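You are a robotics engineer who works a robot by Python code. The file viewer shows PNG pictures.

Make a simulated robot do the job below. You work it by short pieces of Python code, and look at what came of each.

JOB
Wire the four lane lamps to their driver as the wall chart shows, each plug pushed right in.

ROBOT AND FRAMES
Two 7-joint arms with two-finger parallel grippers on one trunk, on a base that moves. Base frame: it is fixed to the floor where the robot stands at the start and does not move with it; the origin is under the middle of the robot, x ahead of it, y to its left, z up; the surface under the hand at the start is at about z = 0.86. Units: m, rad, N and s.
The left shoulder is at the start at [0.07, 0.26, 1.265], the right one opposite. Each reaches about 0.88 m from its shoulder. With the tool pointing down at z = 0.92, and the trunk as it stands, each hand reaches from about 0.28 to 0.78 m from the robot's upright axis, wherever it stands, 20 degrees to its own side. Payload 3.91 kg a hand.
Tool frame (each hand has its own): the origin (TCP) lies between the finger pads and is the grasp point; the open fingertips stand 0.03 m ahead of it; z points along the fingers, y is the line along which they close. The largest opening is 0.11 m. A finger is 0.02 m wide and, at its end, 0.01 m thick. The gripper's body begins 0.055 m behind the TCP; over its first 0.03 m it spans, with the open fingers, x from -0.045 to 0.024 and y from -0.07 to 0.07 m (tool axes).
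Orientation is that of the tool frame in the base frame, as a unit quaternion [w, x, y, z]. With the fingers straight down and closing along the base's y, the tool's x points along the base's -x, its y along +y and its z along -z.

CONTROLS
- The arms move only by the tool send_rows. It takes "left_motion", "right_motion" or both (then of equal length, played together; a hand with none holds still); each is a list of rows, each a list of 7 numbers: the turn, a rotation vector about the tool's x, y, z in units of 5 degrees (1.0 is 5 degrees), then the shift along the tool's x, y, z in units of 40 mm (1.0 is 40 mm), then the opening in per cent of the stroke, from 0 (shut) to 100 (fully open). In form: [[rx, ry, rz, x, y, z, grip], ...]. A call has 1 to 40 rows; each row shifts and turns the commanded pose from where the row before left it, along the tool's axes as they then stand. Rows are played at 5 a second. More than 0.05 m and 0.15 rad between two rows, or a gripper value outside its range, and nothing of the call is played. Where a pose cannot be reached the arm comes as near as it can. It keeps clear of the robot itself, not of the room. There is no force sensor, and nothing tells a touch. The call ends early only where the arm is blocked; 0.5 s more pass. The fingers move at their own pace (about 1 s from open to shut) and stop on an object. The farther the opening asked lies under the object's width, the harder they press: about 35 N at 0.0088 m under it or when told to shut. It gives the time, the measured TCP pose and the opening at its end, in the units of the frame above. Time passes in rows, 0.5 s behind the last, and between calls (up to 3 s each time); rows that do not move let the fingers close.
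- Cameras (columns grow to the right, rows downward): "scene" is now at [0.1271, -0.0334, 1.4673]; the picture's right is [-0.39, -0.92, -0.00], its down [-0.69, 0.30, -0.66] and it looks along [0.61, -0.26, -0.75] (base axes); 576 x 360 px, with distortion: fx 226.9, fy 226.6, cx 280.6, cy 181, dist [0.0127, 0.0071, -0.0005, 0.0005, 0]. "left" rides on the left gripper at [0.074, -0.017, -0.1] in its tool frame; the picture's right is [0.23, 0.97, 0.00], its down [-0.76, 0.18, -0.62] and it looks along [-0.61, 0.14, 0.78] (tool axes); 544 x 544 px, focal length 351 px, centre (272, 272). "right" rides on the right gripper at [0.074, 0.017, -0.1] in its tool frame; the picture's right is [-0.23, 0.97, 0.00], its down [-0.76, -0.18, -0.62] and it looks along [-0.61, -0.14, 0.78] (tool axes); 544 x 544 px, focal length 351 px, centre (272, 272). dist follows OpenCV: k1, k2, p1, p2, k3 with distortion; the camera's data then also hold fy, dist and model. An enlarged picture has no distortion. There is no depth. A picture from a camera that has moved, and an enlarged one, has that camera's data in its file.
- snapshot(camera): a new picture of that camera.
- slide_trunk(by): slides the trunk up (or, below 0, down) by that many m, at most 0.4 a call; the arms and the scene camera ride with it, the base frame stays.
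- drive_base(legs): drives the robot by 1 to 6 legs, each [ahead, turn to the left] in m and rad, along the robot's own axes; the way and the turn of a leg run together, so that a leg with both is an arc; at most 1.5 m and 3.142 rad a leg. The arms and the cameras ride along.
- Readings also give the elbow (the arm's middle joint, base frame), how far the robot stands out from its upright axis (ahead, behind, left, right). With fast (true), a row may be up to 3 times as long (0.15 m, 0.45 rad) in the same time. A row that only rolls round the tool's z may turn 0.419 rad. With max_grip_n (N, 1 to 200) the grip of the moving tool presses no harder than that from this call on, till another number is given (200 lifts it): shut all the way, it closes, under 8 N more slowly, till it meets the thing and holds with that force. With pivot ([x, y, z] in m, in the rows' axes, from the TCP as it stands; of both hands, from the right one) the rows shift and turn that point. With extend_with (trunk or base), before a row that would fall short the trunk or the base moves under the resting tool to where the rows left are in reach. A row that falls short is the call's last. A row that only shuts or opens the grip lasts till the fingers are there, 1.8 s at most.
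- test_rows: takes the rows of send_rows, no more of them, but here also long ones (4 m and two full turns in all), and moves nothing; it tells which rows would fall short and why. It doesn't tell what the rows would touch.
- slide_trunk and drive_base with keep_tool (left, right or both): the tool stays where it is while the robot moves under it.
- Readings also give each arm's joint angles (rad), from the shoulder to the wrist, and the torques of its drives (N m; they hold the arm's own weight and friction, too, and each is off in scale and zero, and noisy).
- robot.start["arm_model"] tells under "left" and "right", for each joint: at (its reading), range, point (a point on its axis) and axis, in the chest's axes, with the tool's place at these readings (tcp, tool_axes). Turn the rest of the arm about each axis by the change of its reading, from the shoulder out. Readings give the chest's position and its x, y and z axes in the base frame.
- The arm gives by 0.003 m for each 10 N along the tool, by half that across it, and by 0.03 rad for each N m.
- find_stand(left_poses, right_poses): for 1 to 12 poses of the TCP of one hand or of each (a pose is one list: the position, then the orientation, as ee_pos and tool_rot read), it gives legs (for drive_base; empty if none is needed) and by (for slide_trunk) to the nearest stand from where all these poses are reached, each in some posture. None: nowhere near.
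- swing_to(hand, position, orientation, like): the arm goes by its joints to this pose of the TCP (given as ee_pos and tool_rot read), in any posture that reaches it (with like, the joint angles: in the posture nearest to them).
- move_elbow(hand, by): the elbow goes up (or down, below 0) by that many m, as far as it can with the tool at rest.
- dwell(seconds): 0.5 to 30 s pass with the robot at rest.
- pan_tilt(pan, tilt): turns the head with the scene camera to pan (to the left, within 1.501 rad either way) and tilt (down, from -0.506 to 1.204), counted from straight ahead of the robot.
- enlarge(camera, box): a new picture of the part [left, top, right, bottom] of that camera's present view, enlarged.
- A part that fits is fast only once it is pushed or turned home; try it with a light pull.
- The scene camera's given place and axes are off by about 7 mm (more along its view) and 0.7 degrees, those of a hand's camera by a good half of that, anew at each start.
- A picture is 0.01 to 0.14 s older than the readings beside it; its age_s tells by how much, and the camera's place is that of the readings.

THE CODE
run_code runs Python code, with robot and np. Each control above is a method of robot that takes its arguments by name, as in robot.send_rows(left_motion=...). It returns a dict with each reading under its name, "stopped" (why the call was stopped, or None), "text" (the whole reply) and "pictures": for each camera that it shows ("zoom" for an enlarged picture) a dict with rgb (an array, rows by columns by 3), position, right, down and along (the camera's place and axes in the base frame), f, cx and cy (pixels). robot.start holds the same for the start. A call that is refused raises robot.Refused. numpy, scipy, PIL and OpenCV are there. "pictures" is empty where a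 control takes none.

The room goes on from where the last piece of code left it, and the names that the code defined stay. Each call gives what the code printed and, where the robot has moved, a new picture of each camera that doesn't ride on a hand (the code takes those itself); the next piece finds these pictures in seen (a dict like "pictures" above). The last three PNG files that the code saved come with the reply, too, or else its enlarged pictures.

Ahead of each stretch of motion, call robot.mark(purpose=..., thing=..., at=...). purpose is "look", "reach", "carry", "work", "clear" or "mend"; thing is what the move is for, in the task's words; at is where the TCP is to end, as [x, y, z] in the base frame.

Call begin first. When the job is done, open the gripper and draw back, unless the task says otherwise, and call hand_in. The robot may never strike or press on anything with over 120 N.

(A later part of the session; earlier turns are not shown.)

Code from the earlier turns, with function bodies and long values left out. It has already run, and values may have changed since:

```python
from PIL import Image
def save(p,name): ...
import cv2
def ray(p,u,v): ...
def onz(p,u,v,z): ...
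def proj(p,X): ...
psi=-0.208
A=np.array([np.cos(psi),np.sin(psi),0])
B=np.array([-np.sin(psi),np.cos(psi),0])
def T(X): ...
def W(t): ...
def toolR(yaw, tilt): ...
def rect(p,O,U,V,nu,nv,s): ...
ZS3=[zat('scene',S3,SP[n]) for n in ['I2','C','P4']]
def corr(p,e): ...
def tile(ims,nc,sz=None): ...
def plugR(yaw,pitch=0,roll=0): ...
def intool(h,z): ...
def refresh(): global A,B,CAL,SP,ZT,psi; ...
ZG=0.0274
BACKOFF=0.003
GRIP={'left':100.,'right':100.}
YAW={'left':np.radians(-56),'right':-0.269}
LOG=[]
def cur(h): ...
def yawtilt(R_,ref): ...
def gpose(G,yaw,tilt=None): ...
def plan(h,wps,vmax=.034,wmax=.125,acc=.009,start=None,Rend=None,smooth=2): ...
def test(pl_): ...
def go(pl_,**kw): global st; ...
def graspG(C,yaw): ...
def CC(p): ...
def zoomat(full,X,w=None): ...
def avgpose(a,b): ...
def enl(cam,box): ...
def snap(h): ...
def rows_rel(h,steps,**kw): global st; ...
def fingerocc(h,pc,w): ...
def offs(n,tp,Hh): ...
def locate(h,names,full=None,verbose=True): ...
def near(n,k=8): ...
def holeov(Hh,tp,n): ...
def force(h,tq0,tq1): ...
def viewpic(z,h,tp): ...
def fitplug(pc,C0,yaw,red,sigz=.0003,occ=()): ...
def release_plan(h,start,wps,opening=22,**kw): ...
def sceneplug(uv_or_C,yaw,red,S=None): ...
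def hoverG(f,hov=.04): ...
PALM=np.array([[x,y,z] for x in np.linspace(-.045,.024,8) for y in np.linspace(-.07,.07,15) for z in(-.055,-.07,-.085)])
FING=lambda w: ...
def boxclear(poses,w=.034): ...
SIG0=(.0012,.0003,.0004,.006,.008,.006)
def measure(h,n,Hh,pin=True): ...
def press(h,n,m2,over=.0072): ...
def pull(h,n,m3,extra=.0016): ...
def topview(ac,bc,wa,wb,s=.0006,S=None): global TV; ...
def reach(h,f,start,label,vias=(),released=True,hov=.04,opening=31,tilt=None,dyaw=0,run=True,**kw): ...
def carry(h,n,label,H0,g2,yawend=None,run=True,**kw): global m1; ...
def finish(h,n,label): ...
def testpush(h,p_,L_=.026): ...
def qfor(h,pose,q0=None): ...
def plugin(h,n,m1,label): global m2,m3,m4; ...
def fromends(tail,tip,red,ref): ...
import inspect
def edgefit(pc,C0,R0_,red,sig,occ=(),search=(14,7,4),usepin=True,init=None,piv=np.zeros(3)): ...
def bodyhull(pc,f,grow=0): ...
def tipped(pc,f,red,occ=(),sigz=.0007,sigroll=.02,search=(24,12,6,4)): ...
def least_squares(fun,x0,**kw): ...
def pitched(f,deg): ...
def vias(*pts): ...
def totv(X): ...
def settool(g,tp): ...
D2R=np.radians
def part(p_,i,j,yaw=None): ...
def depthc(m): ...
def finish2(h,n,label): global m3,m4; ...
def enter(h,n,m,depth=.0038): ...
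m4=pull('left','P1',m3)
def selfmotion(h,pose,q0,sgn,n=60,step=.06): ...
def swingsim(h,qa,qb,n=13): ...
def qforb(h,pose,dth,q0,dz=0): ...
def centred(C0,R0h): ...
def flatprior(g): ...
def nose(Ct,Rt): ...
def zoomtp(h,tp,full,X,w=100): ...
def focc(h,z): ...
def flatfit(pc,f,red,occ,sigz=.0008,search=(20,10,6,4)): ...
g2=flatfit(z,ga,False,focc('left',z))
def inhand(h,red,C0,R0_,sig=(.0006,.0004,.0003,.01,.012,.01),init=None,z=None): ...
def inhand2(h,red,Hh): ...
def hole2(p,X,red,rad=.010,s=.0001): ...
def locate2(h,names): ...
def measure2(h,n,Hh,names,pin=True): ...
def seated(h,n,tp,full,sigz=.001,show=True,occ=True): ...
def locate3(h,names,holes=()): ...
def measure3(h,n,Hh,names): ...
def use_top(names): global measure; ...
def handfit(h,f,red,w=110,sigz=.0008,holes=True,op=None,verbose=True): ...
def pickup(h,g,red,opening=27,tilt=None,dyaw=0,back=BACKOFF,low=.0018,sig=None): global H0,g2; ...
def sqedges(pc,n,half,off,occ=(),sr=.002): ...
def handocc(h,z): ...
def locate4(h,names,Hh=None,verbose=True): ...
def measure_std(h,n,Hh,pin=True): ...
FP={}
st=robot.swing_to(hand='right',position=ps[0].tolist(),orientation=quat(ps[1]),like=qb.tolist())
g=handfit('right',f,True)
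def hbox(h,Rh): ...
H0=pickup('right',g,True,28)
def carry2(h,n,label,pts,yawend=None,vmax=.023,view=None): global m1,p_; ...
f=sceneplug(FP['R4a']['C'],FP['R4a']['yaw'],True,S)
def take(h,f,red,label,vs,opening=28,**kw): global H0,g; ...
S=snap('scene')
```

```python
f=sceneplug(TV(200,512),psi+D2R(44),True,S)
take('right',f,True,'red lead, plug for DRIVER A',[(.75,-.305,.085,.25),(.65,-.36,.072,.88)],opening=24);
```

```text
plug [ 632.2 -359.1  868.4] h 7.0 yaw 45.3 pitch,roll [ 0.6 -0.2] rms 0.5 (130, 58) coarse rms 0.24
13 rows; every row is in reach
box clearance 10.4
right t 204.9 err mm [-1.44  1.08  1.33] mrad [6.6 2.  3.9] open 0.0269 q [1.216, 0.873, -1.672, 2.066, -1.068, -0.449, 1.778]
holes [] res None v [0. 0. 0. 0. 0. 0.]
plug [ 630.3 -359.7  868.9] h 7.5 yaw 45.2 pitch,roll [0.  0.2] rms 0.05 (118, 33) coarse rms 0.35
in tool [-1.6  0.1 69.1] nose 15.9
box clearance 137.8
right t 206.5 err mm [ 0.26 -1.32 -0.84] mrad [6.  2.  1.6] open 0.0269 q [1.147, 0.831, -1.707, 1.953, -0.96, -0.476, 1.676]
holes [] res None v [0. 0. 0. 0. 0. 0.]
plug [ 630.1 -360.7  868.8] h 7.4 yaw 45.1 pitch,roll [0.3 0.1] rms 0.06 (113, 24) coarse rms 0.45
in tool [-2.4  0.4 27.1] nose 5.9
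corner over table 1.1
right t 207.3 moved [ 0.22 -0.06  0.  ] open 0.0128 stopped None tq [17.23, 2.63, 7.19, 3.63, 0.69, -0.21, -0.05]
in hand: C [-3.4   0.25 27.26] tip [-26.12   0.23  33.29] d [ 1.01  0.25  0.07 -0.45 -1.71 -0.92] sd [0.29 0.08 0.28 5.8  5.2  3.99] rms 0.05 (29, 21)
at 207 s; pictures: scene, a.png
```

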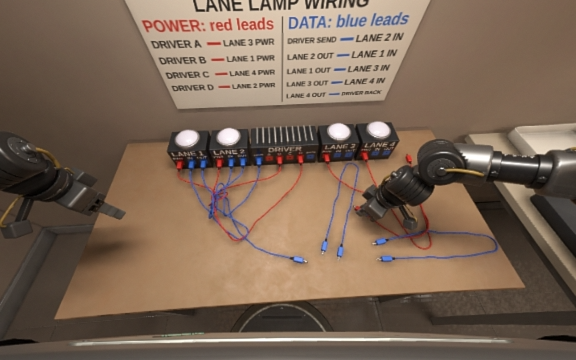

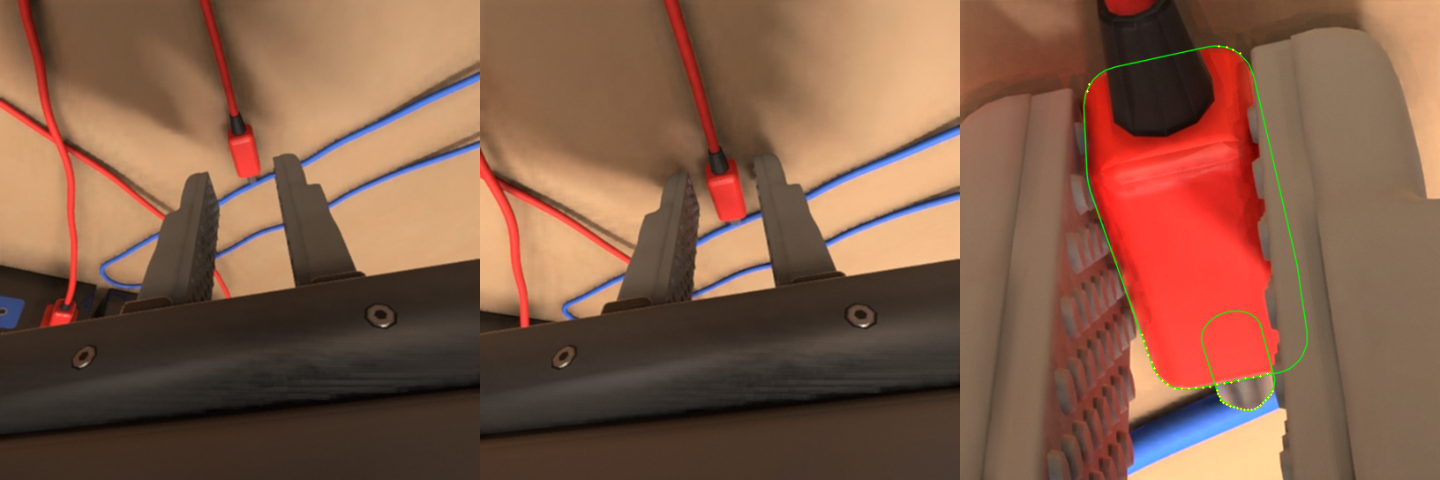

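```python
carry2('right','A','DRIVER A',[(.645,-.335,.05,.08),(.70,-.19,.075,.5),(.762,-.092,.076,.97)],vmax=.021,view=(.62,-.3,.52,.9,.0008))
```

```text
23 rows, box clearance 20.5
with push: every row is in reach
right t 212.4 err mm [-0.85 -0.48  0.49] mrad [-5.5  3.5 -2.4] open 0.0128 q [1.339, -0.166, -1.787, 0.951, -1.162, -0.307, 2.618]
[23.94, -3.18, 6.25, 1.2, 0.62, -0.33, -0.09]
squares [('A', 4), ('SEND', 11), ('C', 31), ('O2', 24), ('D', 24)] holes ['C'] med 0.04 v [-0.4  0.  -0.2  0.   0.3  1.4]
in hand: C [-3.44  0.28 27.26] tip [-26.18   0.33  33.19] d [ 0.04  0.03  0.01  0.28 -4.06  3.16] sd [0.19 0.07 0.18 3.94 5.45 3.7 ] rms 0.09 (26, 20)
tip - hole (a,b,z) mm [-7.02  0.46  0.39] yaw,pitch deg [0.32 0.1 ]
at 212 s; pictures: scene, a.png, b.png
```

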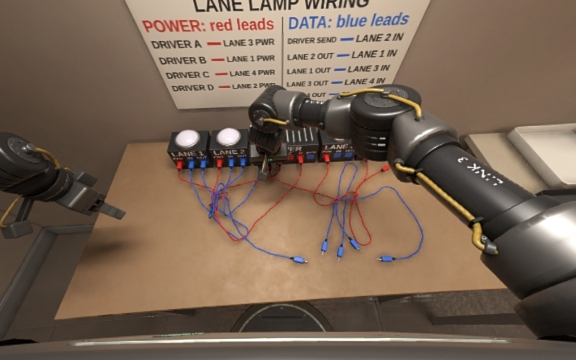

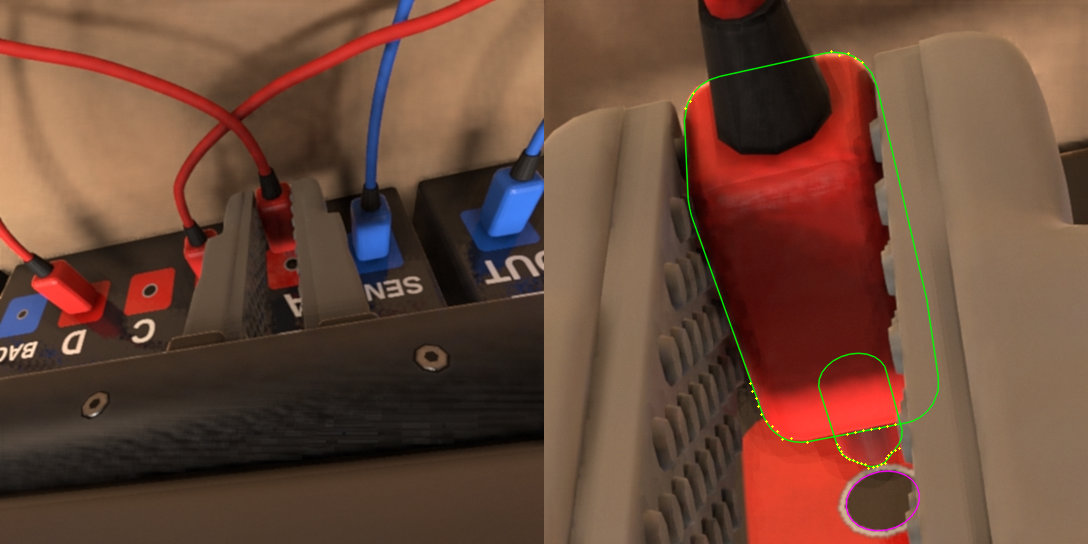

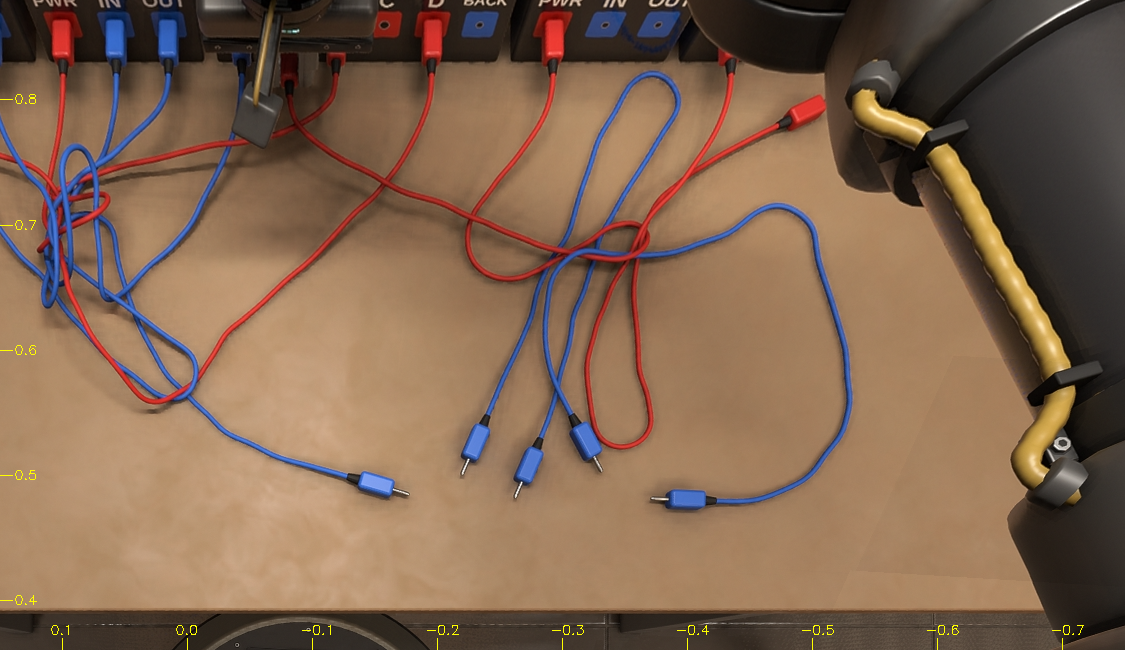

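```python
m=finish('right','A','DRIVER A')
S=snap('scene');Image.fromarray(topview(.66,-.38,.42,.42,.0005,S=S)).save('b.png')
```

```text
right t 213.9 moved [ 9.9  0.1 -0.4] open 0.0128 stopped None tq [25.84, -1.15, 5.31, -0.65, 1.04, -1.25, -0.04]
squares [('A', 4), ('SEND', 12), ('C', 36), ('O2', 20), ('D', 24)] holes ['C'] med 0.04 v [-0.4 -0.2 -1.1 -0.4 -0.5  1.2]
slip [ 0.01  0.04 -0.02 -0.12  0.35  0.03] rms 0.09 (26, 0)
tip - hole (a,b,z) mm [2.24 0.06 0.54] yaw,pitch deg [ 0.52 -0.12]
force [ 5.7 -1.4 -1.4]
right t 215.6 moved [ 6.05 -0.53  0.5 ] open 0.0128 stopped None tq [31.58, 0.98, 5.42, -3.42, 4.05, -3.07, -0.15]
squares [('A', 3), ('SEND', 13), ('C', 36), ('O2', 19), ('D', 24)] holes ['C'] med 0.04 v [-0.1  0.4 -0.1 -0.3  0.6  1. ]
slip [-0.11  0.09  0.07 -0.05 -1.05 -0.74] rms 0.12 (20, 0)
tip - hole (a,b,z) mm [9.14 0.24 0.58] yaw,pitch deg [ 0.28 -0.83]
force [21.1  1.6 -2.8]
depth along ray corrected 9.77
right t 216.6 moved [-0.11 -0.43 -1.4 ] open 0.0128 stopped None tq [21.99, -2.05, 5.44, 1.19, -0.43, -0.07, 0.01]
squares [('A', 3), ('SEND', 13), ('C', 36), ('O2', 19), ('D', 24)] holes ['C'] med 0.03 v [ 0.1  1.  -1.2  0.2 -0.5 -0.6]
slip [ 0.21 -0.04 -0.02 -0.28  0.31  0.37] rms 0.11 (18, 0)
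tip - hole (a,b,z) mm [9.43 0.1  0.62] yaw,pitch deg [0.53 0.17]
force [-3.  -2.7 -1.2]
after pull 10.13
at 217 s; pictures: scene, a.png, b.png
```

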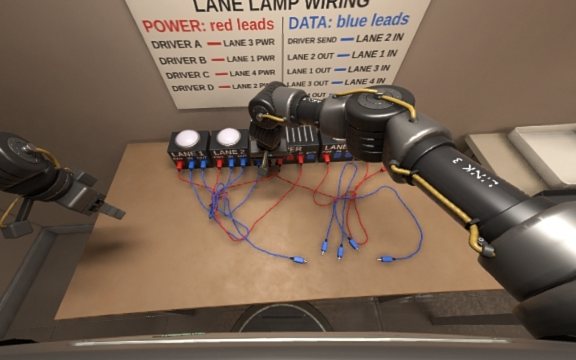

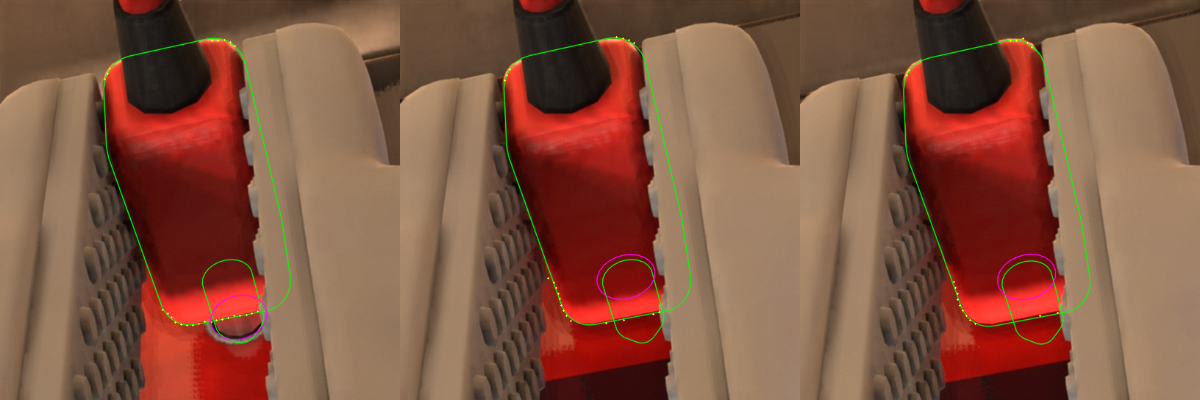

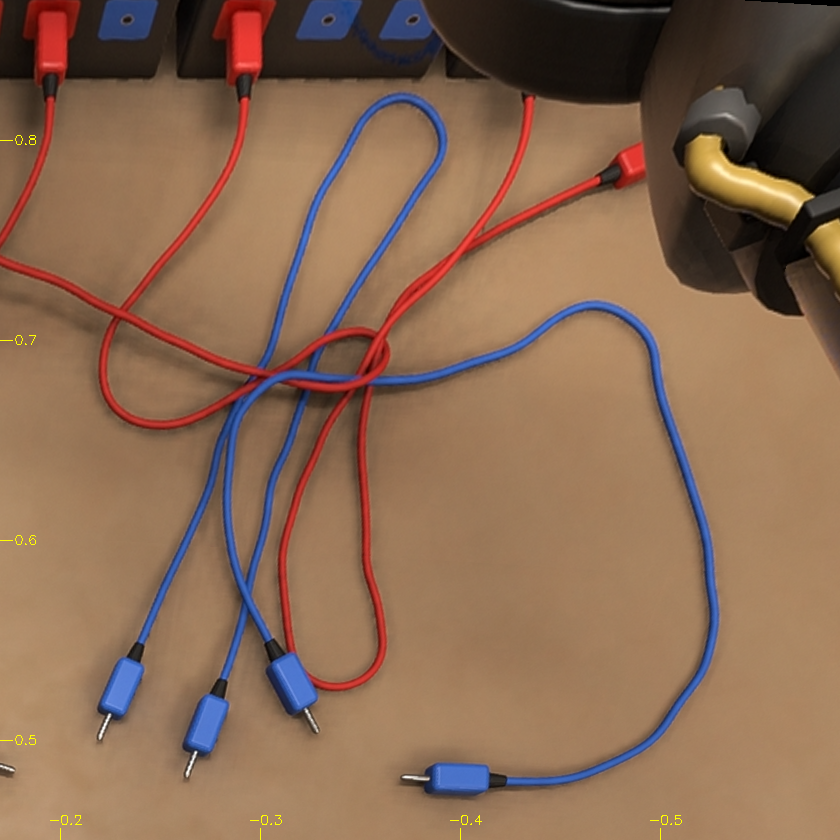

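```python
Lp=snap('left');pc=corr(intool('left',Lp),CAL['left'])
for uv in[(8,302),(0,312),(520,373),(540,400),(270,338)]:
    o,d=ray(pc,*uv);print(uv,np.round((o+d*(-.055-o[2])/d[2])*1e3,1))
ims=[]
for h in('left','right'):
    p0,R0_=cur(h);z=CC(zoomat(S,p0-R0_[:,2]*.06,110));im=z['rgb'].copy()
    for xs,ys,col in(((-.045,.024),.07,(0,255,0)),((-.024,.024),.062,(255,255,0))):
        for zz in(-.055,):
            cv2.polylines(im,[np.round(proj(z,p0+np.array([[xs[0],-ys,zz],[xs[0],ys,zz],[xs[1],ys,zz],[xs[1],-ys,zz]])@R0_.T)).astype(np.int32)],True,col,1)
    ims.append(im)
Image.fromarray(tile(ims,2)).save('a.png')
z=CC(ZS3[2]);print('ring',[T(onz(z,u,v,ZT+.10)) for u,v in[(385,100)]],[T(onz(z,u,v,ZT+.108)) for u,v in[(385,88),(308,48),(453,52)]])
```

```text
(8, 302) [ 20.4 -57.5 -55. ]
(0, 312) [ 17.  -59.7 -55. ]
(520, 373) [ 23.2  55.5 -55. ]
(540, 400) [ 14.3  68.1 -55. ]
(270, 338) [ 21.8  -4.9 -55. ]
ring [array([ 0.8362, -0.4504,  0.9614])] [array([ 0.8378, -0.448 ,  0.9694]), array([ 0.8706, -0.4135,  0.9694]), array([ 0.8625, -0.4943,  0.9694])]
at 217 s; pictures: a.png
```

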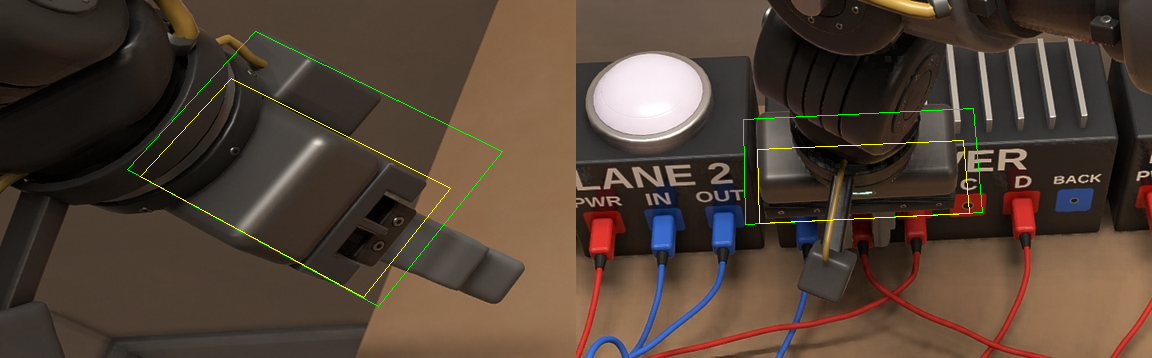

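```python
S=snap('scene')
im=topview(0.66,-0.28,0.50,0.62,1800,S=S)
print(type(im), getattr(im,'shape',None), getattr(im,'size',None))
import inspect
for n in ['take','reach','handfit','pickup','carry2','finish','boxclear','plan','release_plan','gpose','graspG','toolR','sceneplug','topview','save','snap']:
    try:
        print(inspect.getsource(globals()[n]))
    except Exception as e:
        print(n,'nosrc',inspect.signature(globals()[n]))
```

```text
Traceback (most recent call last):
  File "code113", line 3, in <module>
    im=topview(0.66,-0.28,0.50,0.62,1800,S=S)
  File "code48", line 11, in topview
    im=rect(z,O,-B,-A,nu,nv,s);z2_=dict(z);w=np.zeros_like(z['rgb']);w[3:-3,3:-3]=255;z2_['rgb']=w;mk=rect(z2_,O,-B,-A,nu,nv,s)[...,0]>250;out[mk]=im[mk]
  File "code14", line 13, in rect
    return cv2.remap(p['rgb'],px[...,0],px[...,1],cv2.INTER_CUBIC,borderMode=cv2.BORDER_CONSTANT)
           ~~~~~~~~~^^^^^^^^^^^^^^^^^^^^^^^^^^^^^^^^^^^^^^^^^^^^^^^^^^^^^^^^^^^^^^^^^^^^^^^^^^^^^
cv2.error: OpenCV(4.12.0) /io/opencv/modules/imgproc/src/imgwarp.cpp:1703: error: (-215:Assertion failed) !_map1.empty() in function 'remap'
at 217 s; pictures: 1038_zoom.png
```

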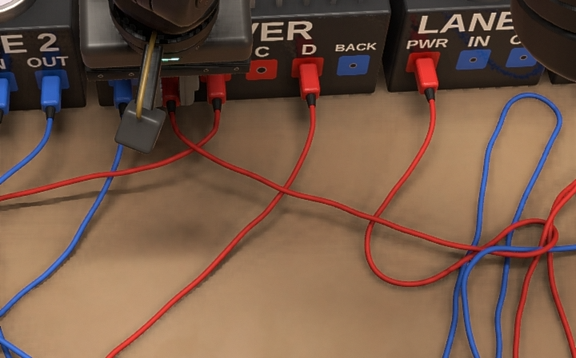

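```python
import inspect
S=snap('scene')
Image.fromarray(topview(0.66,-0.33,0.46,0.62,.0006,S=S)).save('a.png')
save(S,'b.png')
print(PALM.shape,ZG,BACKOFF,SIG0,YAW,GRIP)
```

```text
(360, 3) 0.0274 0.003 (0.0012, 0.0003, 0.0004, 0.006, 0.008, 0.006) {'left': np.float64(-0.7132910183594194), 'right': np.float64(-0.2132910183594194)} {'left': np.float64(60.0), 'right': 0}
at 217 s; pictures: a.png, b.png
```

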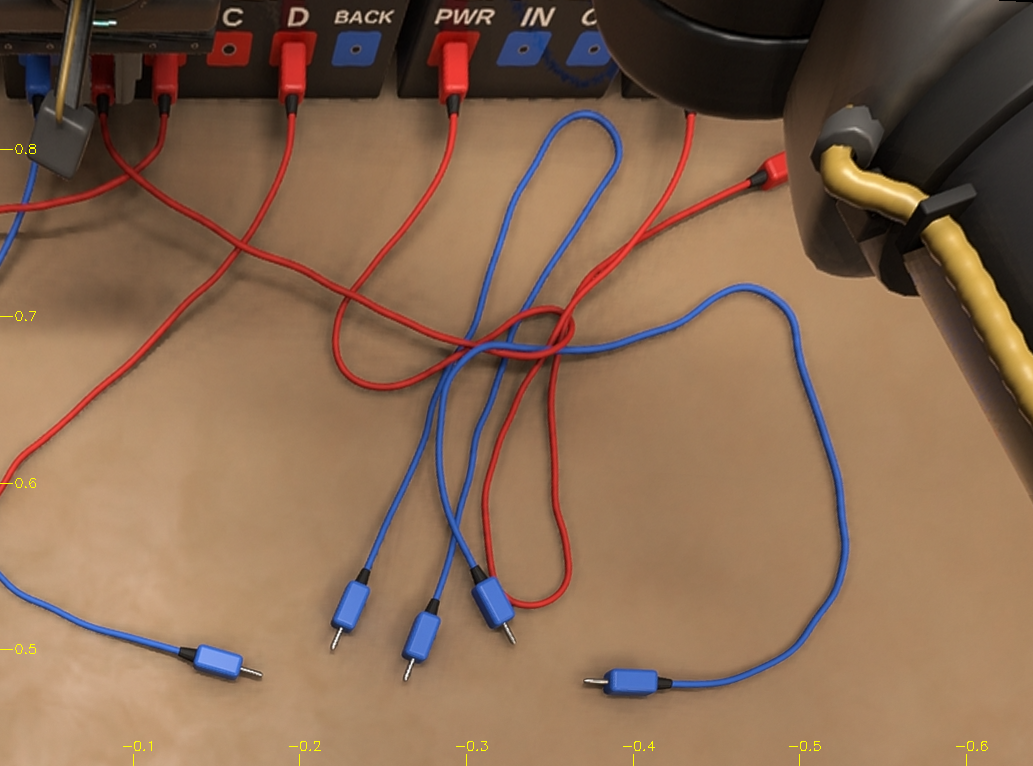

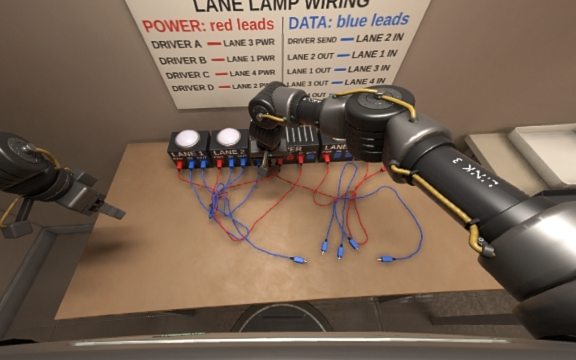

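```python
C0=W([.790,-.492,ZT+.007])
z=zoomat(S,C0);save(z,'a.png')
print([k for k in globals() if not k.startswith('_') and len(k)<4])
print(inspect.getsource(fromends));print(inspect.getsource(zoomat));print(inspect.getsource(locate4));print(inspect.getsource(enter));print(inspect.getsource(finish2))
print(FP if 'FP' in globals() else None)
```

```text
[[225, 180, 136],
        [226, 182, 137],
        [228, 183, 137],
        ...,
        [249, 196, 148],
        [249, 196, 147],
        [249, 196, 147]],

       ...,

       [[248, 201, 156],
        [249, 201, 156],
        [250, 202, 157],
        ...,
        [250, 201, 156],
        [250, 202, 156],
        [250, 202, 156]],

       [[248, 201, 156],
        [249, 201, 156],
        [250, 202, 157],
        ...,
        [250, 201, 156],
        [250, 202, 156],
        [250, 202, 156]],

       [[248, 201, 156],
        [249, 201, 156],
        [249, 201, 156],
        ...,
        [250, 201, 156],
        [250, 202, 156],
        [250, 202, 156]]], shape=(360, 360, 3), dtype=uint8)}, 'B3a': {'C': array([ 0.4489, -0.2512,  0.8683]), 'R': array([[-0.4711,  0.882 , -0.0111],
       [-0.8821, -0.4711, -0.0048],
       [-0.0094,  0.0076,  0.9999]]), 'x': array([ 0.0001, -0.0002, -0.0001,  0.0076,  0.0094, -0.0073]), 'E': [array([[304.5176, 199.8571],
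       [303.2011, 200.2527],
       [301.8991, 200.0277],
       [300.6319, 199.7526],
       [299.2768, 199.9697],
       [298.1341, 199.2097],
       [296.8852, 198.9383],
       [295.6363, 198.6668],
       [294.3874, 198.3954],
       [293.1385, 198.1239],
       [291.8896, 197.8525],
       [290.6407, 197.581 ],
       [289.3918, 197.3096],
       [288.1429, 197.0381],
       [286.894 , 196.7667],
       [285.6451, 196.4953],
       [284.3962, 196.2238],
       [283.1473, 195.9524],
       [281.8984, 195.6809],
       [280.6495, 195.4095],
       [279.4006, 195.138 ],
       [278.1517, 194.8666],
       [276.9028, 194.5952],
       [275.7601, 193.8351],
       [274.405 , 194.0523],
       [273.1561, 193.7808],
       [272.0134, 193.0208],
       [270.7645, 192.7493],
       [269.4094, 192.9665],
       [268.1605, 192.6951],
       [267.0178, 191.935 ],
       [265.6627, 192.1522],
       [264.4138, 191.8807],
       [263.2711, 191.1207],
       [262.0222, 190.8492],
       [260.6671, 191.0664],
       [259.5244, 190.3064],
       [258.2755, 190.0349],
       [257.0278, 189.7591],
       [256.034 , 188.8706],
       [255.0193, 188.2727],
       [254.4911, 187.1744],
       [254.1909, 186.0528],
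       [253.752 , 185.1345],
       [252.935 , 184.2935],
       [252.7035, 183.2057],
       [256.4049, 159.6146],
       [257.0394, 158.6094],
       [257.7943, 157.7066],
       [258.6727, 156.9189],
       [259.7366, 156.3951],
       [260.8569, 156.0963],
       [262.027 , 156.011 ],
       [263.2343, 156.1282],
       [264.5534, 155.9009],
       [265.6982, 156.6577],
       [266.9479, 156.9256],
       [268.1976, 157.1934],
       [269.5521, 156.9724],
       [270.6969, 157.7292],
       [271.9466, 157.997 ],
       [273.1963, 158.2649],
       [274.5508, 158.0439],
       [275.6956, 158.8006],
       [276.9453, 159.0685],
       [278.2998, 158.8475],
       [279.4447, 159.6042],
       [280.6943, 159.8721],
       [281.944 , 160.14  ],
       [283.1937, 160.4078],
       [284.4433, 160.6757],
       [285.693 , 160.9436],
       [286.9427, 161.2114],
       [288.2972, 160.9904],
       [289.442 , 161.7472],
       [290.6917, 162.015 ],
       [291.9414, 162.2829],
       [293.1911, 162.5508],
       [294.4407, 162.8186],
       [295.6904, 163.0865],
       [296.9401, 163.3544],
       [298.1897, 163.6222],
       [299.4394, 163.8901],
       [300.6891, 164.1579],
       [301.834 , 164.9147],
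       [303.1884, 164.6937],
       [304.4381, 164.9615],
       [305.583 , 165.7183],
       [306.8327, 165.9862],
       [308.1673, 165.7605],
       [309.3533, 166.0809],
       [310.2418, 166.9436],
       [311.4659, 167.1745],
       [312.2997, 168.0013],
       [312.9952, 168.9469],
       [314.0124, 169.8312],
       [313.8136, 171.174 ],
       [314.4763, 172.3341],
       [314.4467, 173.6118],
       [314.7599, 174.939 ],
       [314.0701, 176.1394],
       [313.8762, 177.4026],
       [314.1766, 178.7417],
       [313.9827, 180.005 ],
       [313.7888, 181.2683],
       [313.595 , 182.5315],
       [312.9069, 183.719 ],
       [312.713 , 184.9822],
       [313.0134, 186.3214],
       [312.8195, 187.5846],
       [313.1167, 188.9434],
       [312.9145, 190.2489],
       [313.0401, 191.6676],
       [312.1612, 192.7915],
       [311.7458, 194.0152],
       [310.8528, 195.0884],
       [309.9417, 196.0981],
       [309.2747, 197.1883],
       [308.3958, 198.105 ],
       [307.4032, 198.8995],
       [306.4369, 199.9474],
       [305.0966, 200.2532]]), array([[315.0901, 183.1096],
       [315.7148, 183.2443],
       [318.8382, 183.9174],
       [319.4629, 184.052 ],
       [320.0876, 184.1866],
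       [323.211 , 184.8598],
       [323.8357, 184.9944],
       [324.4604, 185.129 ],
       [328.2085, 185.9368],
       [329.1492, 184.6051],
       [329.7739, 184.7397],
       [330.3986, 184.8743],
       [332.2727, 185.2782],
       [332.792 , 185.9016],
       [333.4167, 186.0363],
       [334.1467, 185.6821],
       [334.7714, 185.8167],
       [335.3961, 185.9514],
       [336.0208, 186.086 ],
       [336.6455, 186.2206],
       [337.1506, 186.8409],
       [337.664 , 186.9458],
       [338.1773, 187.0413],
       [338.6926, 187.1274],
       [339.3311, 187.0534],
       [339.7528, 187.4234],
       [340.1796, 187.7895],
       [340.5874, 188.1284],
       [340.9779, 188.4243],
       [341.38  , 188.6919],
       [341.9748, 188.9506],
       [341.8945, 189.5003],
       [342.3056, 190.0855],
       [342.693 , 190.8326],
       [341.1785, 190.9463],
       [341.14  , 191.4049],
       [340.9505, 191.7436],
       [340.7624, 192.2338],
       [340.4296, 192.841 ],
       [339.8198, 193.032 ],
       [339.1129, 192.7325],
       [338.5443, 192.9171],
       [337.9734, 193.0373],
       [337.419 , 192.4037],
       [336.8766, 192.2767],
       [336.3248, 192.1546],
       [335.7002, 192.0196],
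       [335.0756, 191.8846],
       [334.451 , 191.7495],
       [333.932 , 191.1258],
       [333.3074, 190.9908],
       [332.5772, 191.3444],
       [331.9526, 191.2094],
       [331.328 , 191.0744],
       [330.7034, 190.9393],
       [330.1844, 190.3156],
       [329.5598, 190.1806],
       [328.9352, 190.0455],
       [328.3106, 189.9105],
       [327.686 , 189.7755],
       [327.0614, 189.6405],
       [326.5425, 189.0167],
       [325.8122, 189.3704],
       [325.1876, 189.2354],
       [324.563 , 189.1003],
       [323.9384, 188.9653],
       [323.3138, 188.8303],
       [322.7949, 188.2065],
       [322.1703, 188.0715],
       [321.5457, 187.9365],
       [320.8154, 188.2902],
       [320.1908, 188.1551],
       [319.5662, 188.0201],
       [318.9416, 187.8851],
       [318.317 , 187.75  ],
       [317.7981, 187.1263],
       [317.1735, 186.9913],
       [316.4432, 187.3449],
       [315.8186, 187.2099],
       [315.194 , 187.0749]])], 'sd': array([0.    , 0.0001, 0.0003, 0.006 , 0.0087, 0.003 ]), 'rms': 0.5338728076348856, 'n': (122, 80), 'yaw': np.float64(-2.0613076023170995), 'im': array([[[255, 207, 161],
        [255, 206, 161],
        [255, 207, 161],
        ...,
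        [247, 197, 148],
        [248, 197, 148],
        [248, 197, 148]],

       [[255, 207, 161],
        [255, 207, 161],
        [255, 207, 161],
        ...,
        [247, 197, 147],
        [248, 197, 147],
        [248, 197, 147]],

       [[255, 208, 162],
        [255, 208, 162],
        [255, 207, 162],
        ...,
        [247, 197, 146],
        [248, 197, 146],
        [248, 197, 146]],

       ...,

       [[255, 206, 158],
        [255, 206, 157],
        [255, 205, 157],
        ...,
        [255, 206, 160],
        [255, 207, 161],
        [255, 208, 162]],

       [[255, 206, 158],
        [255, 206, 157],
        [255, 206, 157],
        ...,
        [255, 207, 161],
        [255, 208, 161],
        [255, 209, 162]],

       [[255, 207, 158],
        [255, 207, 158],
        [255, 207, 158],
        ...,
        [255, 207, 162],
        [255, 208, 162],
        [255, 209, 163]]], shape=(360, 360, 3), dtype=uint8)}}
at 217 s; pictures: a.png
```

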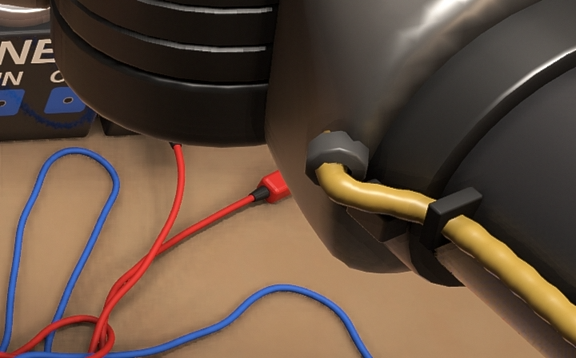

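```python
u,v=proj(CC(S),C0);z=CC(enl('scene',[int(u-24),int(v-15),int(u+24),int(v+15)]))
im=rect(z,W([.786,-.485,ZT+.007]),-B,-A,600,600,.00012)
Image.fromarray(im).save('a.png')
```

```text
at 217 s; pictures: a.png
```

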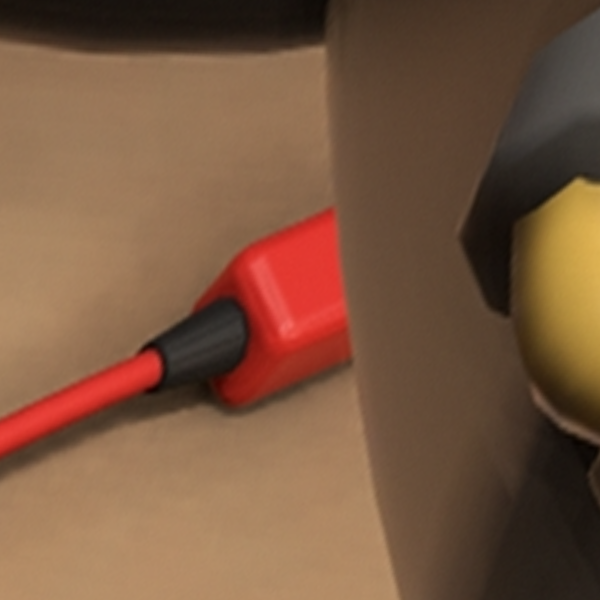

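```python
PALM0=PALM.copy()
def boxpts(x,y,z,n=(5,9,4)):
    return np.array([[i,j,k] for i in np.linspace(*x,n[0]) for j in np.linspace(*y,n[1]) for k in np.linspace(*z,n[2])])
PALM1=np.vstack([boxpts((-.026,.026),(-.064,.064),(-.055,-.10)),boxpts((-.045,.024),(-.028,.028),(-.055,-.13))])
yw=psi-65*D2R;f=dict(C=W([.7895,-.4901,ZT+.0071]),R=plugR(yw),yaw=yw)
print(PALM0.min(0),PALM0.max(0))
for tl in (15,20,24,28):
    for hy in (-65,-55,-50,-45,-40,-35):
        tl_=tl*D2R;G=np.r_[graspG(f['C'],f['yaw'])[:2],ZT+.0018+.01*np.sin(tl_)+(.03-ZG)*np.cos(tl_)]
        po=gpose(G,psi+hy*D2R,tl_)
        PALM=PALM0;c0=boxclear([po],.033)[0];PALM=PALM1;c1=boxclear([po],.033)[0]
        print(tl,hy,c0,c1,qfor('right',po))
PALM=PALM0
print(st['right_joint angles'])
```

```text
Traceback (most recent call last):
  File "code118", line 6, in <module>
    yw=psi-65*D2R;f=dict(C=W([.7895,-.4901,ZT+.0071]),R=plugR(yw),yaw=yw)
           ~~^~~~
TypeError: unsupported operand type(s) for *: 'int' and 'numpy.ufunc'
at 217 s; pictures: none, as the robot has not moved
```

```python
yw=psi-D2R(65);f=dict(C=W([.7895,-.4901,ZT+.0071]),R=plugR(yw),yaw=yw)
print(PALM0.min(0),PALM0.max(0))
for tl in (15,20,24,28):
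    for hy in (-65,-55,-50,-45,-40,-35):
        tl_=D2R(tl);G=np.r_[graspG(f['C'],f['yaw'])[:2],ZT+.0018+.01*np.sin(tl_)+(.03-ZG)*np.cos(tl_)]
        po=gpose(G,psi+D2R(hy),tl_)
        PALM=PALM0;c0=boxclear([po],.033)[0];PALM=PALM1;c1=boxclear([po],.033)[0]
        print(tl,hy,c0,c1,qfor('right',po))
PALM=PALM0
print(st['right_joint angles'])
```

```text
[-0.045 -0.07  -0.085] [ 0.024  0.07  -0.055]
15 -65 -12.1 -10.1 (array([ 0.76,  0.3 , -0.16,  0.96, -1.46, -1.46,  2.54]), np.float64(0.0183), np.float64(0.01))
15 -55 -9.5 -6.8 (array([ 0.95,  0.52, -0.92,  1.06, -1.44, -0.86,  2.76]), np.float64(0.0), np.float64(0.03))
15 -50 -7.0 -6.8 (array([ 0.98,  0.55, -1.01,  1.1 , -1.4 , -0.78,  2.71]), np.float64(0.0), np.float64(0.07))
15 -45 -7.0 -4.9 (array([ 0.99,  0.58, -1.08,  1.14, -1.36, -0.73,  2.65]), np.float64(0.0), np.float64(0.11))
15 -40 -4.4 -1.0 (array([ 1.01,  0.6 , -1.14,  1.17, -1.32, -0.68,  2.58]), np.float64(0.0), np.float64(0.15))
15 -35 -4.4 3.2 (array([ 1.03,  0.62, -1.19,  1.2 , -1.28, -0.64,  2.51]), np.float64(0.0), np.float64(0.19))
20 -65 -10.7 -8.2 (array([ 0.55,  0.23, -0.06,  1.27, -0.85, -1.67,  1.86]), np.float64(0.0), np.float64(0.34))
20 -55 -6.4 -6.0 (array([ 0.84,  0.47, -0.7 ,  1.11, -1.46, -1.1 ,  2.7 ]), np.float64(0.0065), np.float64(0.01))
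20 -50 -6.3 -3.6 (array([ 0.87,  0.52, -0.82,  1.17, -1.43, -1.  ,  2.67]), np.float64(0.0), np.float64(0.04))
20 -45 -3.3 0.4 (array([ 0.89,  0.56, -0.91,  1.21, -1.38, -0.92,  2.62]), np.float64(0.0), np.float64(0.09))
20 -40 -2.9 4.8 (array([ 0.91,  0.6 , -0.99,  1.25, -1.33, -0.86,  2.55]), np.float64(0.0), np.float64(0.14))
20 -35 -1.1 9.4 (array([ 0.93,  0.63, -1.05,  1.28, -1.28, -0.81,  2.48]), np.float64(0.0), np.float64(0.19))
24 -65 -10.2 -5.9 (array([ 0.53,  0.27, -0.19,  1.32, -0.68, -1.66,  1.81]), np.float64(0.0), np.float64(0.35))
24 -55 -6.2 -3.8 (array([ 0.56,  0.3 , -0.15,  1.29, -1.12, -1.57,  2.04]), np.float64(0.0), np.float64(0.35))
24 -50 -3.9 0.3 (array([ 0.69,  0.41, -0.42,  1.22, -1.41, -1.34,  2.42]), np.float64(0.0), np.float64(0.06))
24 -45 -2.2 4.7 (array([ 0.75,  0.51, -0.65,  1.26, -1.38, -1.16,  2.49]), np.float64(0.0), np.float64(0.08))
24 -40 -0.9 9.4 (array([ 0.79,  0.57, -0.79,  1.3 , -1.33, -1.05,  2.46]), np.float64(0.0), np.float64(0.14))
24 -35 1.8 14.3 (array([ 0.82,  0.61, -0.89,  1.34, -1.27, -0.96,  2.41]), np.float64(0.0), np.float64(0.2))
28 -65 -9.8 -6.2 (array([ 0.52,  0.31, -0.31,  1.36, -0.57, -1.65,  1.82]), np.float64(0.0), np.float64(0.36))
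28 -55 -4.9 -0.4 (array([ 0.5 ,  0.34, -0.27,  1.39, -0.78, -1.57,  1.83]), np.float64(0.0), np.float64(0.44))
28 -50 -2.0 4.1 (array([ 0.51,  0.35, -0.26,  1.4 , -0.9 , -1.52,  1.86]), np.float64(0.0), np.float64(0.48))
28 -45 -1.0 8.9 (array([ 0.53,  0.39, -0.29,  1.39, -1.06, -1.45,  1.96]), np.float64(0.0), np.float64(0.4))
28 -40 2.7 14.0 (array([ 0.6 ,  0.48, -0.45,  1.38, -1.21, -1.3 ,  2.15]), np.float64(0.0), np.float64(0.26))
28 -35 3.4 19.2 (array([ 0.68,  0.57, -0.66,  1.4 , -1.2 , -1.14,  2.23]), np.float64(0.0), np.float64(0.26))
[1.337, -0.192, -1.789, 0.853, -1.143, -0.274, 2.548]
at 217 s; pictures: none, as the robot has not moved
```

```python
PALM=PALM1
TL=D2R(23);DY=D2R(25)
p_=reach('right',f,m4['start'],'red plug for DRIVER C',vias=[(.765,-.17,.085,.15),(.752,-.38,.08,.8)],opening=31,tilt=TL,dyaw=DY,run=False)
Rl=p_['poses'][-1][1]
r_=robot.test_rows(right_motion=p_['rows']+[[0,0,0,0,0,.5,31]]*2);print(r_['text']);print({k:v for k,v in r_.items() if k not in('text','pictures')})
for po in p_['poses'][::3]: print(np.round(T(po[0])-[0,0,ZT],3),np.round(np.degrees(np.array(yawtilt(po[1],psi))-[psi,0]),1))
```

```text
20 rows; right hand would fall short: row 9, 10, 11, 12 (row 9: joint 5, 7 at its end (1 is at the shoulder); short by 0.011 m and 0.035 rad; another posture of the arm reaches the last pose; with extend_with the robot looks for a place from which the rows are in reach)
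box clearance 10.5
right hand would fall short: row 9, 10, 11, 12 (row 9: joint 5, 7 at its end (1 is at the shoulder); short by 0.011 m and 0.035 rad; another posture of the arm reaches the last pose; with extend_with the robot looks for a place from which the rows are in reach)
{'stopped': None, 'right hand would fall short': 'row 9, 10, 11, 12 (row 9: joint 5, 7 at its end (1 is at the shoulder); short by 0.011 m and 0.035 rad; another posture of the arm reaches the last pose; with extend_with the robot looks for a place from which the rows are in reach)'}
[ 0.803 -0.083  0.071] [ 0.4 14.8]
[ 0.779 -0.11   0.103] [-1.3 15.1]
[ 0.751 -0.201  0.111] [-9.  16.7]
[ 0.738 -0.297  0.109] [-22.   19.3]
[ 0.745 -0.381  0.105] [-32.5  21.5]
[ 0.759 -0.438  0.085] [-37.6  22.5]
[ 0.768 -0.47   0.069] [-40.  23.]
at 217 s; pictures: scene
```

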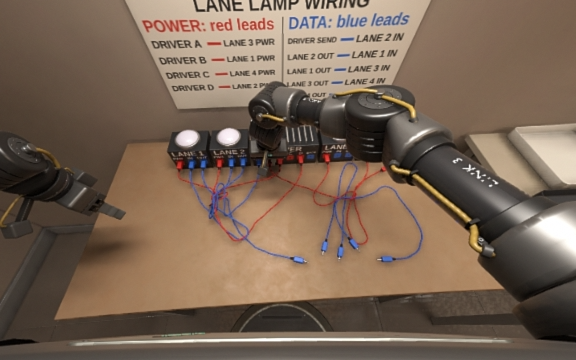

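```python
ywh=f['yaw']+DY
Gh=graspG(f['C'],f['yaw'])-toolR(ywh,TL)[:,2]*.04
def mk(v):
    wps=[(W([a,b,ZT+h_]),psi+D2R(y_),D2R(t_),31) for a,b,h_,y_,t_ in v]+[(Gh,ywh,TL,31,.022)]
    return release_plan('right',m4['start'],wps)
for v in ([(.765,-.17,.08,0,18),(.752,-.38,.075,-20,24)],[(.765,-.17,.08,0,20),(.752,-.38,.07,-15,26)],[(.755,-.17,.08,0,20),(.74,-.38,.07,-20,26)]):
    p_=mk(v);r_=robot.test_rows(right_motion=p_['rows']+[[0,0,0,0,0,.5,31]]*2);print(len(p_['rows']),r_['text'],boxclear(p_['poses']).min())
GRIP['right']=0
```

```text
20 every row is in reach 10.5
20 every row is in reach 10.5
20 every row is in reach 10.5
at 217 s; pictures: scene
```

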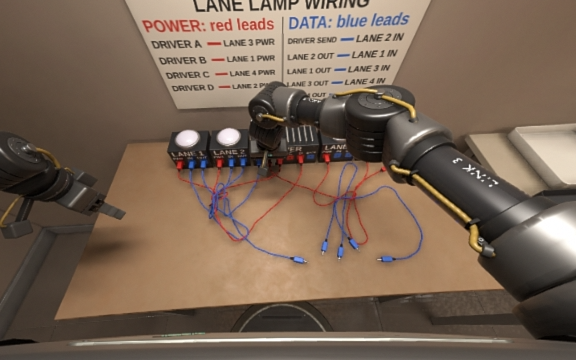

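```python
p_=mk([(.765,-.17,.082,-2,19),(.752,-.38,.075,-20,24)])
r_=robot.test_rows(right_motion=p_['rows']+[[0,0,0,0,0,.5,31]]*2);print(r_['text'])
if 'every row is in reach' in r_['text']:
    robot.mark(purpose='reach',thing='red plug for DRIVER C',at=gpose(graspG(f['C'],f['yaw']),ywh,TL)[0].tolist());go(p_)
    g=handfit('right',f,True)
    Image.fromarray(tile([g['full']['rgb'],g['im']],2,(544,544))).save('a.png')
```

```text
every row is in reach
right t 221.3 err mm [-1.05 -0.66  0.5 ] mrad [10.9  1.6  1.8] open 0.0337 q [1.271, 0.66, -1.639, 1.487, -1.25, -0.611, 3.005]
holes ['I4'] res 0.1 v [-1.  -0.3  0.2  0.1 -0.2 -0.1]
plug [ 787.2 -489.8  868.4] h 7.0 yaw -65.7 pitch,roll [ 0.2 -0.3] rms 0.06 (115, 27) coarse rms 0.2
in tool [-1.1  0.1 68.2] nose 20.2
at 221 s; pictures: scene, a.png
```

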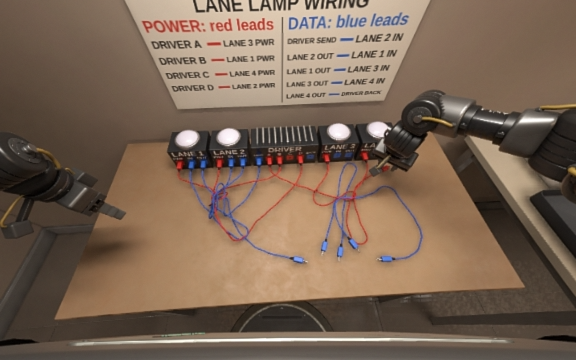

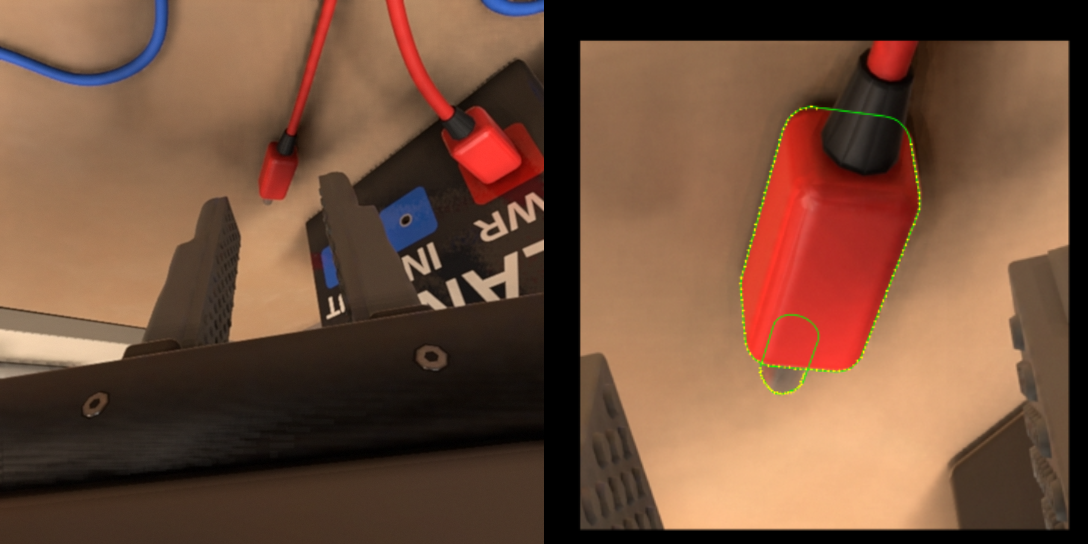

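```python
h='right';dy=(psi-D2R(39.5))-g['yaw'];back=.002;low=.0014;ywh=g['yaw']+dy
G=np.r_[(g['C']-back*np.array([np.cos(ywh),np.sin(ywh),0]))[:2],g['C'][2]-.0071+low+.01*abs(np.sin(TL))+(.03-ZG)*np.cos(TL)]
start=(g['tp'][0],avgpose(g['tp'],(g['tp'][0],LOG[-1][2]))[1])
p_=plan(h,[(G-toolR(ywh,TL)[:,2]*.02,ywh,TL,31,.014),(G,ywh,TL,31,.01)],start=start,acc=.006)
print(boxclear(p_['poses'],.034));r_=test(p_)
if 'every row is in reach' in r_['text'] and boxclear(p_['poses'],.034).min()>5:
    go(p_);g2=handfit(h,g,True)
    print('corner over table',round((min((g2['tp'][0]+g2['tp'][1]@[s,0,.03])[2] for s in(-.01,.01))-(g2['C'][2]-.0071))*1e3,1),boxclear([g2['tp']],.034))
    Image.fromarray(tile([g2['full']['rgb'],g2['im']],2,(544,544))).save('a.png')
```

```text
[30.9 28.4 20.2 14.5 12.  11.3]
6 rows; every row is in reach
right t 222.9 err mm [-1.07  3.28 -0.  ] mrad [ 5.8  2.7 -0.3] open 0.0337 q [1.213, 0.637, -1.655, 1.365, -1.115, -0.607, 2.866]
holes ['I4'] res 0.1 v [-0.9  2.2  0.3 -0.2 -0.2  0.1]
plug [ 786.4 -489.4  868.7] h 7.4 yaw -65.5 pitch,roll [ 0.  -0.4] rms 0.06 (110, 17) coarse rms 0.21
in tool [-2.1 -1.  29.4] nose 7.7
corner over table 1.8 [11.3]
at 223 s; pictures: scene, a.png
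```

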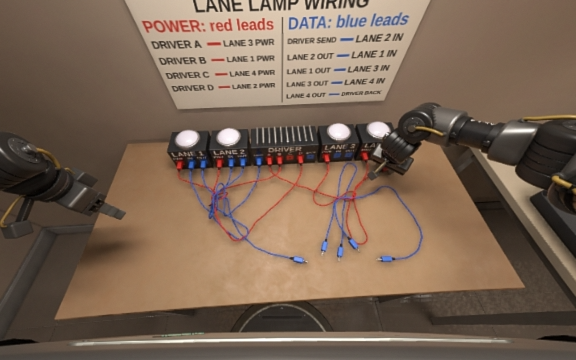

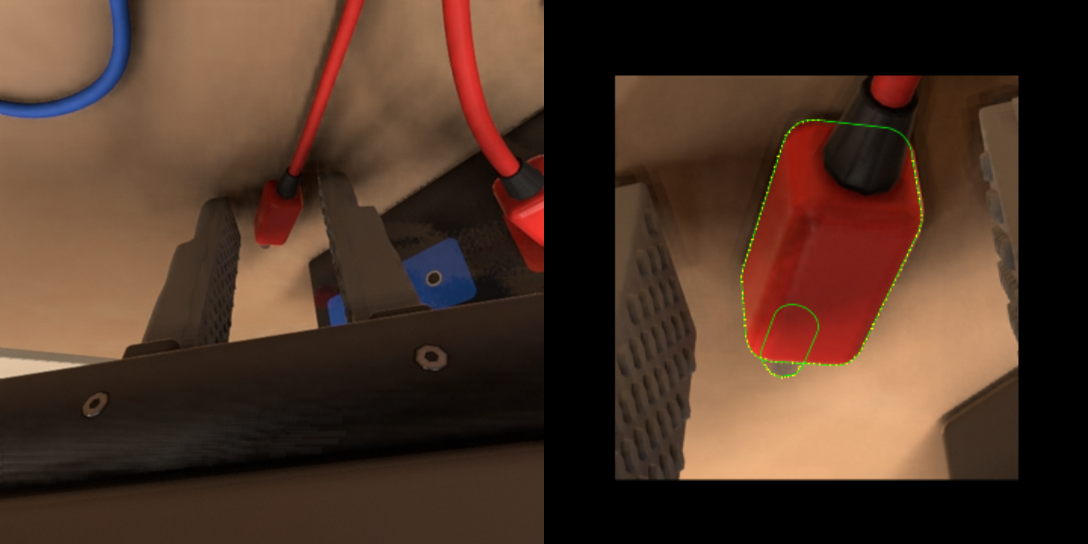

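```python
rows_rel(h,[([0,0,0],0)])
print(st['right_opening'])
Cp,Rp=flatprior(g2)
zz=enl(h,hbox(h,Rp))
best=None
for dx in (0,.002,.004):
    Ht=inhand(h,True,Cp+Rp[:,0]*dx,Rp,sig=(.003,.0003,.0005,.01,.015,.01),z=zz)
    if best is None or (Ht['rms']<best['rms'] and Ht['n'][0]>=.8*best['n'][0]): best=Ht
H0=best;print('nose',nose(H0['C'],H0['R']))
Image.fromarray(tile([snap(h)['rgb'],H0['im']],2,(544,544))).save('a.png')
```

```text
right t 223.7 moved [ 0.36 -0.23  0.  ] open 0.0129 stopped None tq [21.45, 3.12, 7.31, 2.07, 0.34, -0.46, -0.05]
0.0129
in hand: C [-2.91 -0.14 29.76] tip [-24.42  -0.05  39.23] d [ 0.86 -0.14 -0.06 -1.19 16.07  3.7 ] sd [ 0.78  0.14  0.45  9.89 12.92  8.33] rms 0.15 (7, 11)
in hand: C [-4.63  0.1  30.45] tip [-26.2    0.02  39.75] d [ 0.71  0.1  -0.03  3.94  8.21 -3.2 ] sd [0.44 0.09 0.34 9.11 6.21 5.44] rms 0.05 (30, 13)
in hand: C [-4.69  0.07 30.56] tip [-26.27   0.03  39.85] d [-1.2   0.07 -0.11  3.43  7.34 -1.93] sd [0.44 0.09 0.33 9.06 6.12 5.07] rms 0.05 (30, 14)
nose 9.339413872164117
at 224 s; pictures: scene, a.png
```

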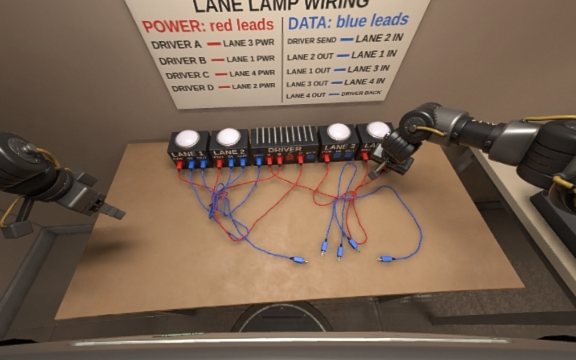

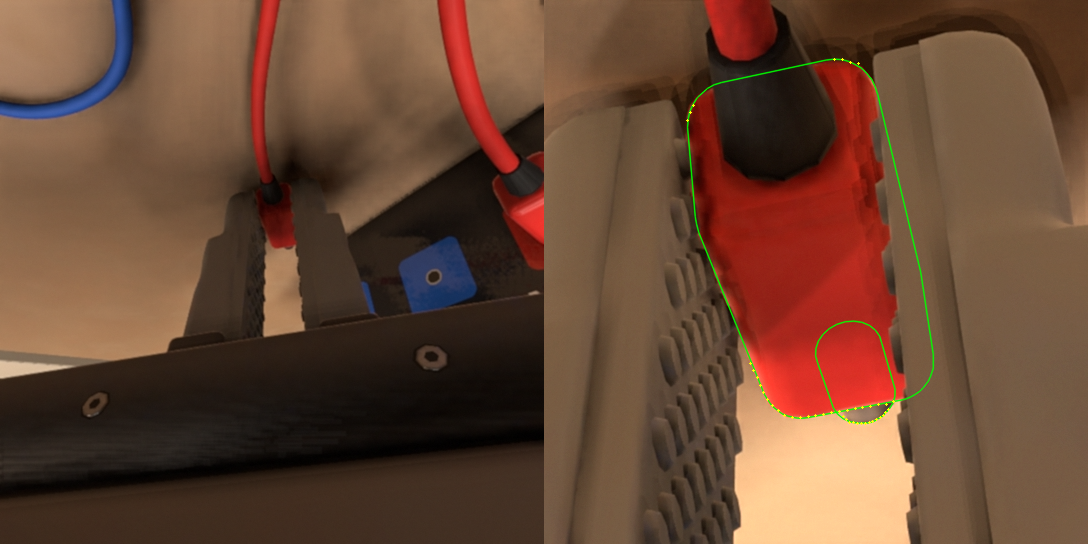

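```python
GAP=.009
ok=carry2('right','C','DRIVER C',[(.762,-.45,.065,.45),(.742,-.31,.072,.95),(.752,-.18,.06,1.0)],vmax=.021)
GAP=.006
```

```text
24 rows, box clearance 11.3
with push: every row is in reach
right t 228.9 err mm [0.54 0.18 1.56] mrad [ 0.7 -7.   1.6] open 0.0129 q [1.295, 0.093, -1.724, 1.34, -1.148, -0.604, 2.684]
[22.35, -1.64, 7.44, 2.54, 0.62, -0.52, -0.02]
squares [('C', 3), ('B', 10), ('A', 24), ('BACK', 30), ('SEND', 17), ('P3', 24)] holes ['BACK'] med 0.02 v [-0.3  0.5 -0.1  0.3  0.8  2. ]
in hand: C [-4.79  0.07 30.61] tip [-26.36   0.01  39.94] d [ 0.12  0.    0.    0.53  2.18 -0.61] sd [0.25 0.09 0.18 3.98 4.96 4.52] rms 0.1 (21, 13)
tip - hole (a,b,z) mm [-8.03 -0.34  2.38] yaw,pitch deg [-0.19  0.26]
at 229 s; pictures: scene, a.png, b.png
```

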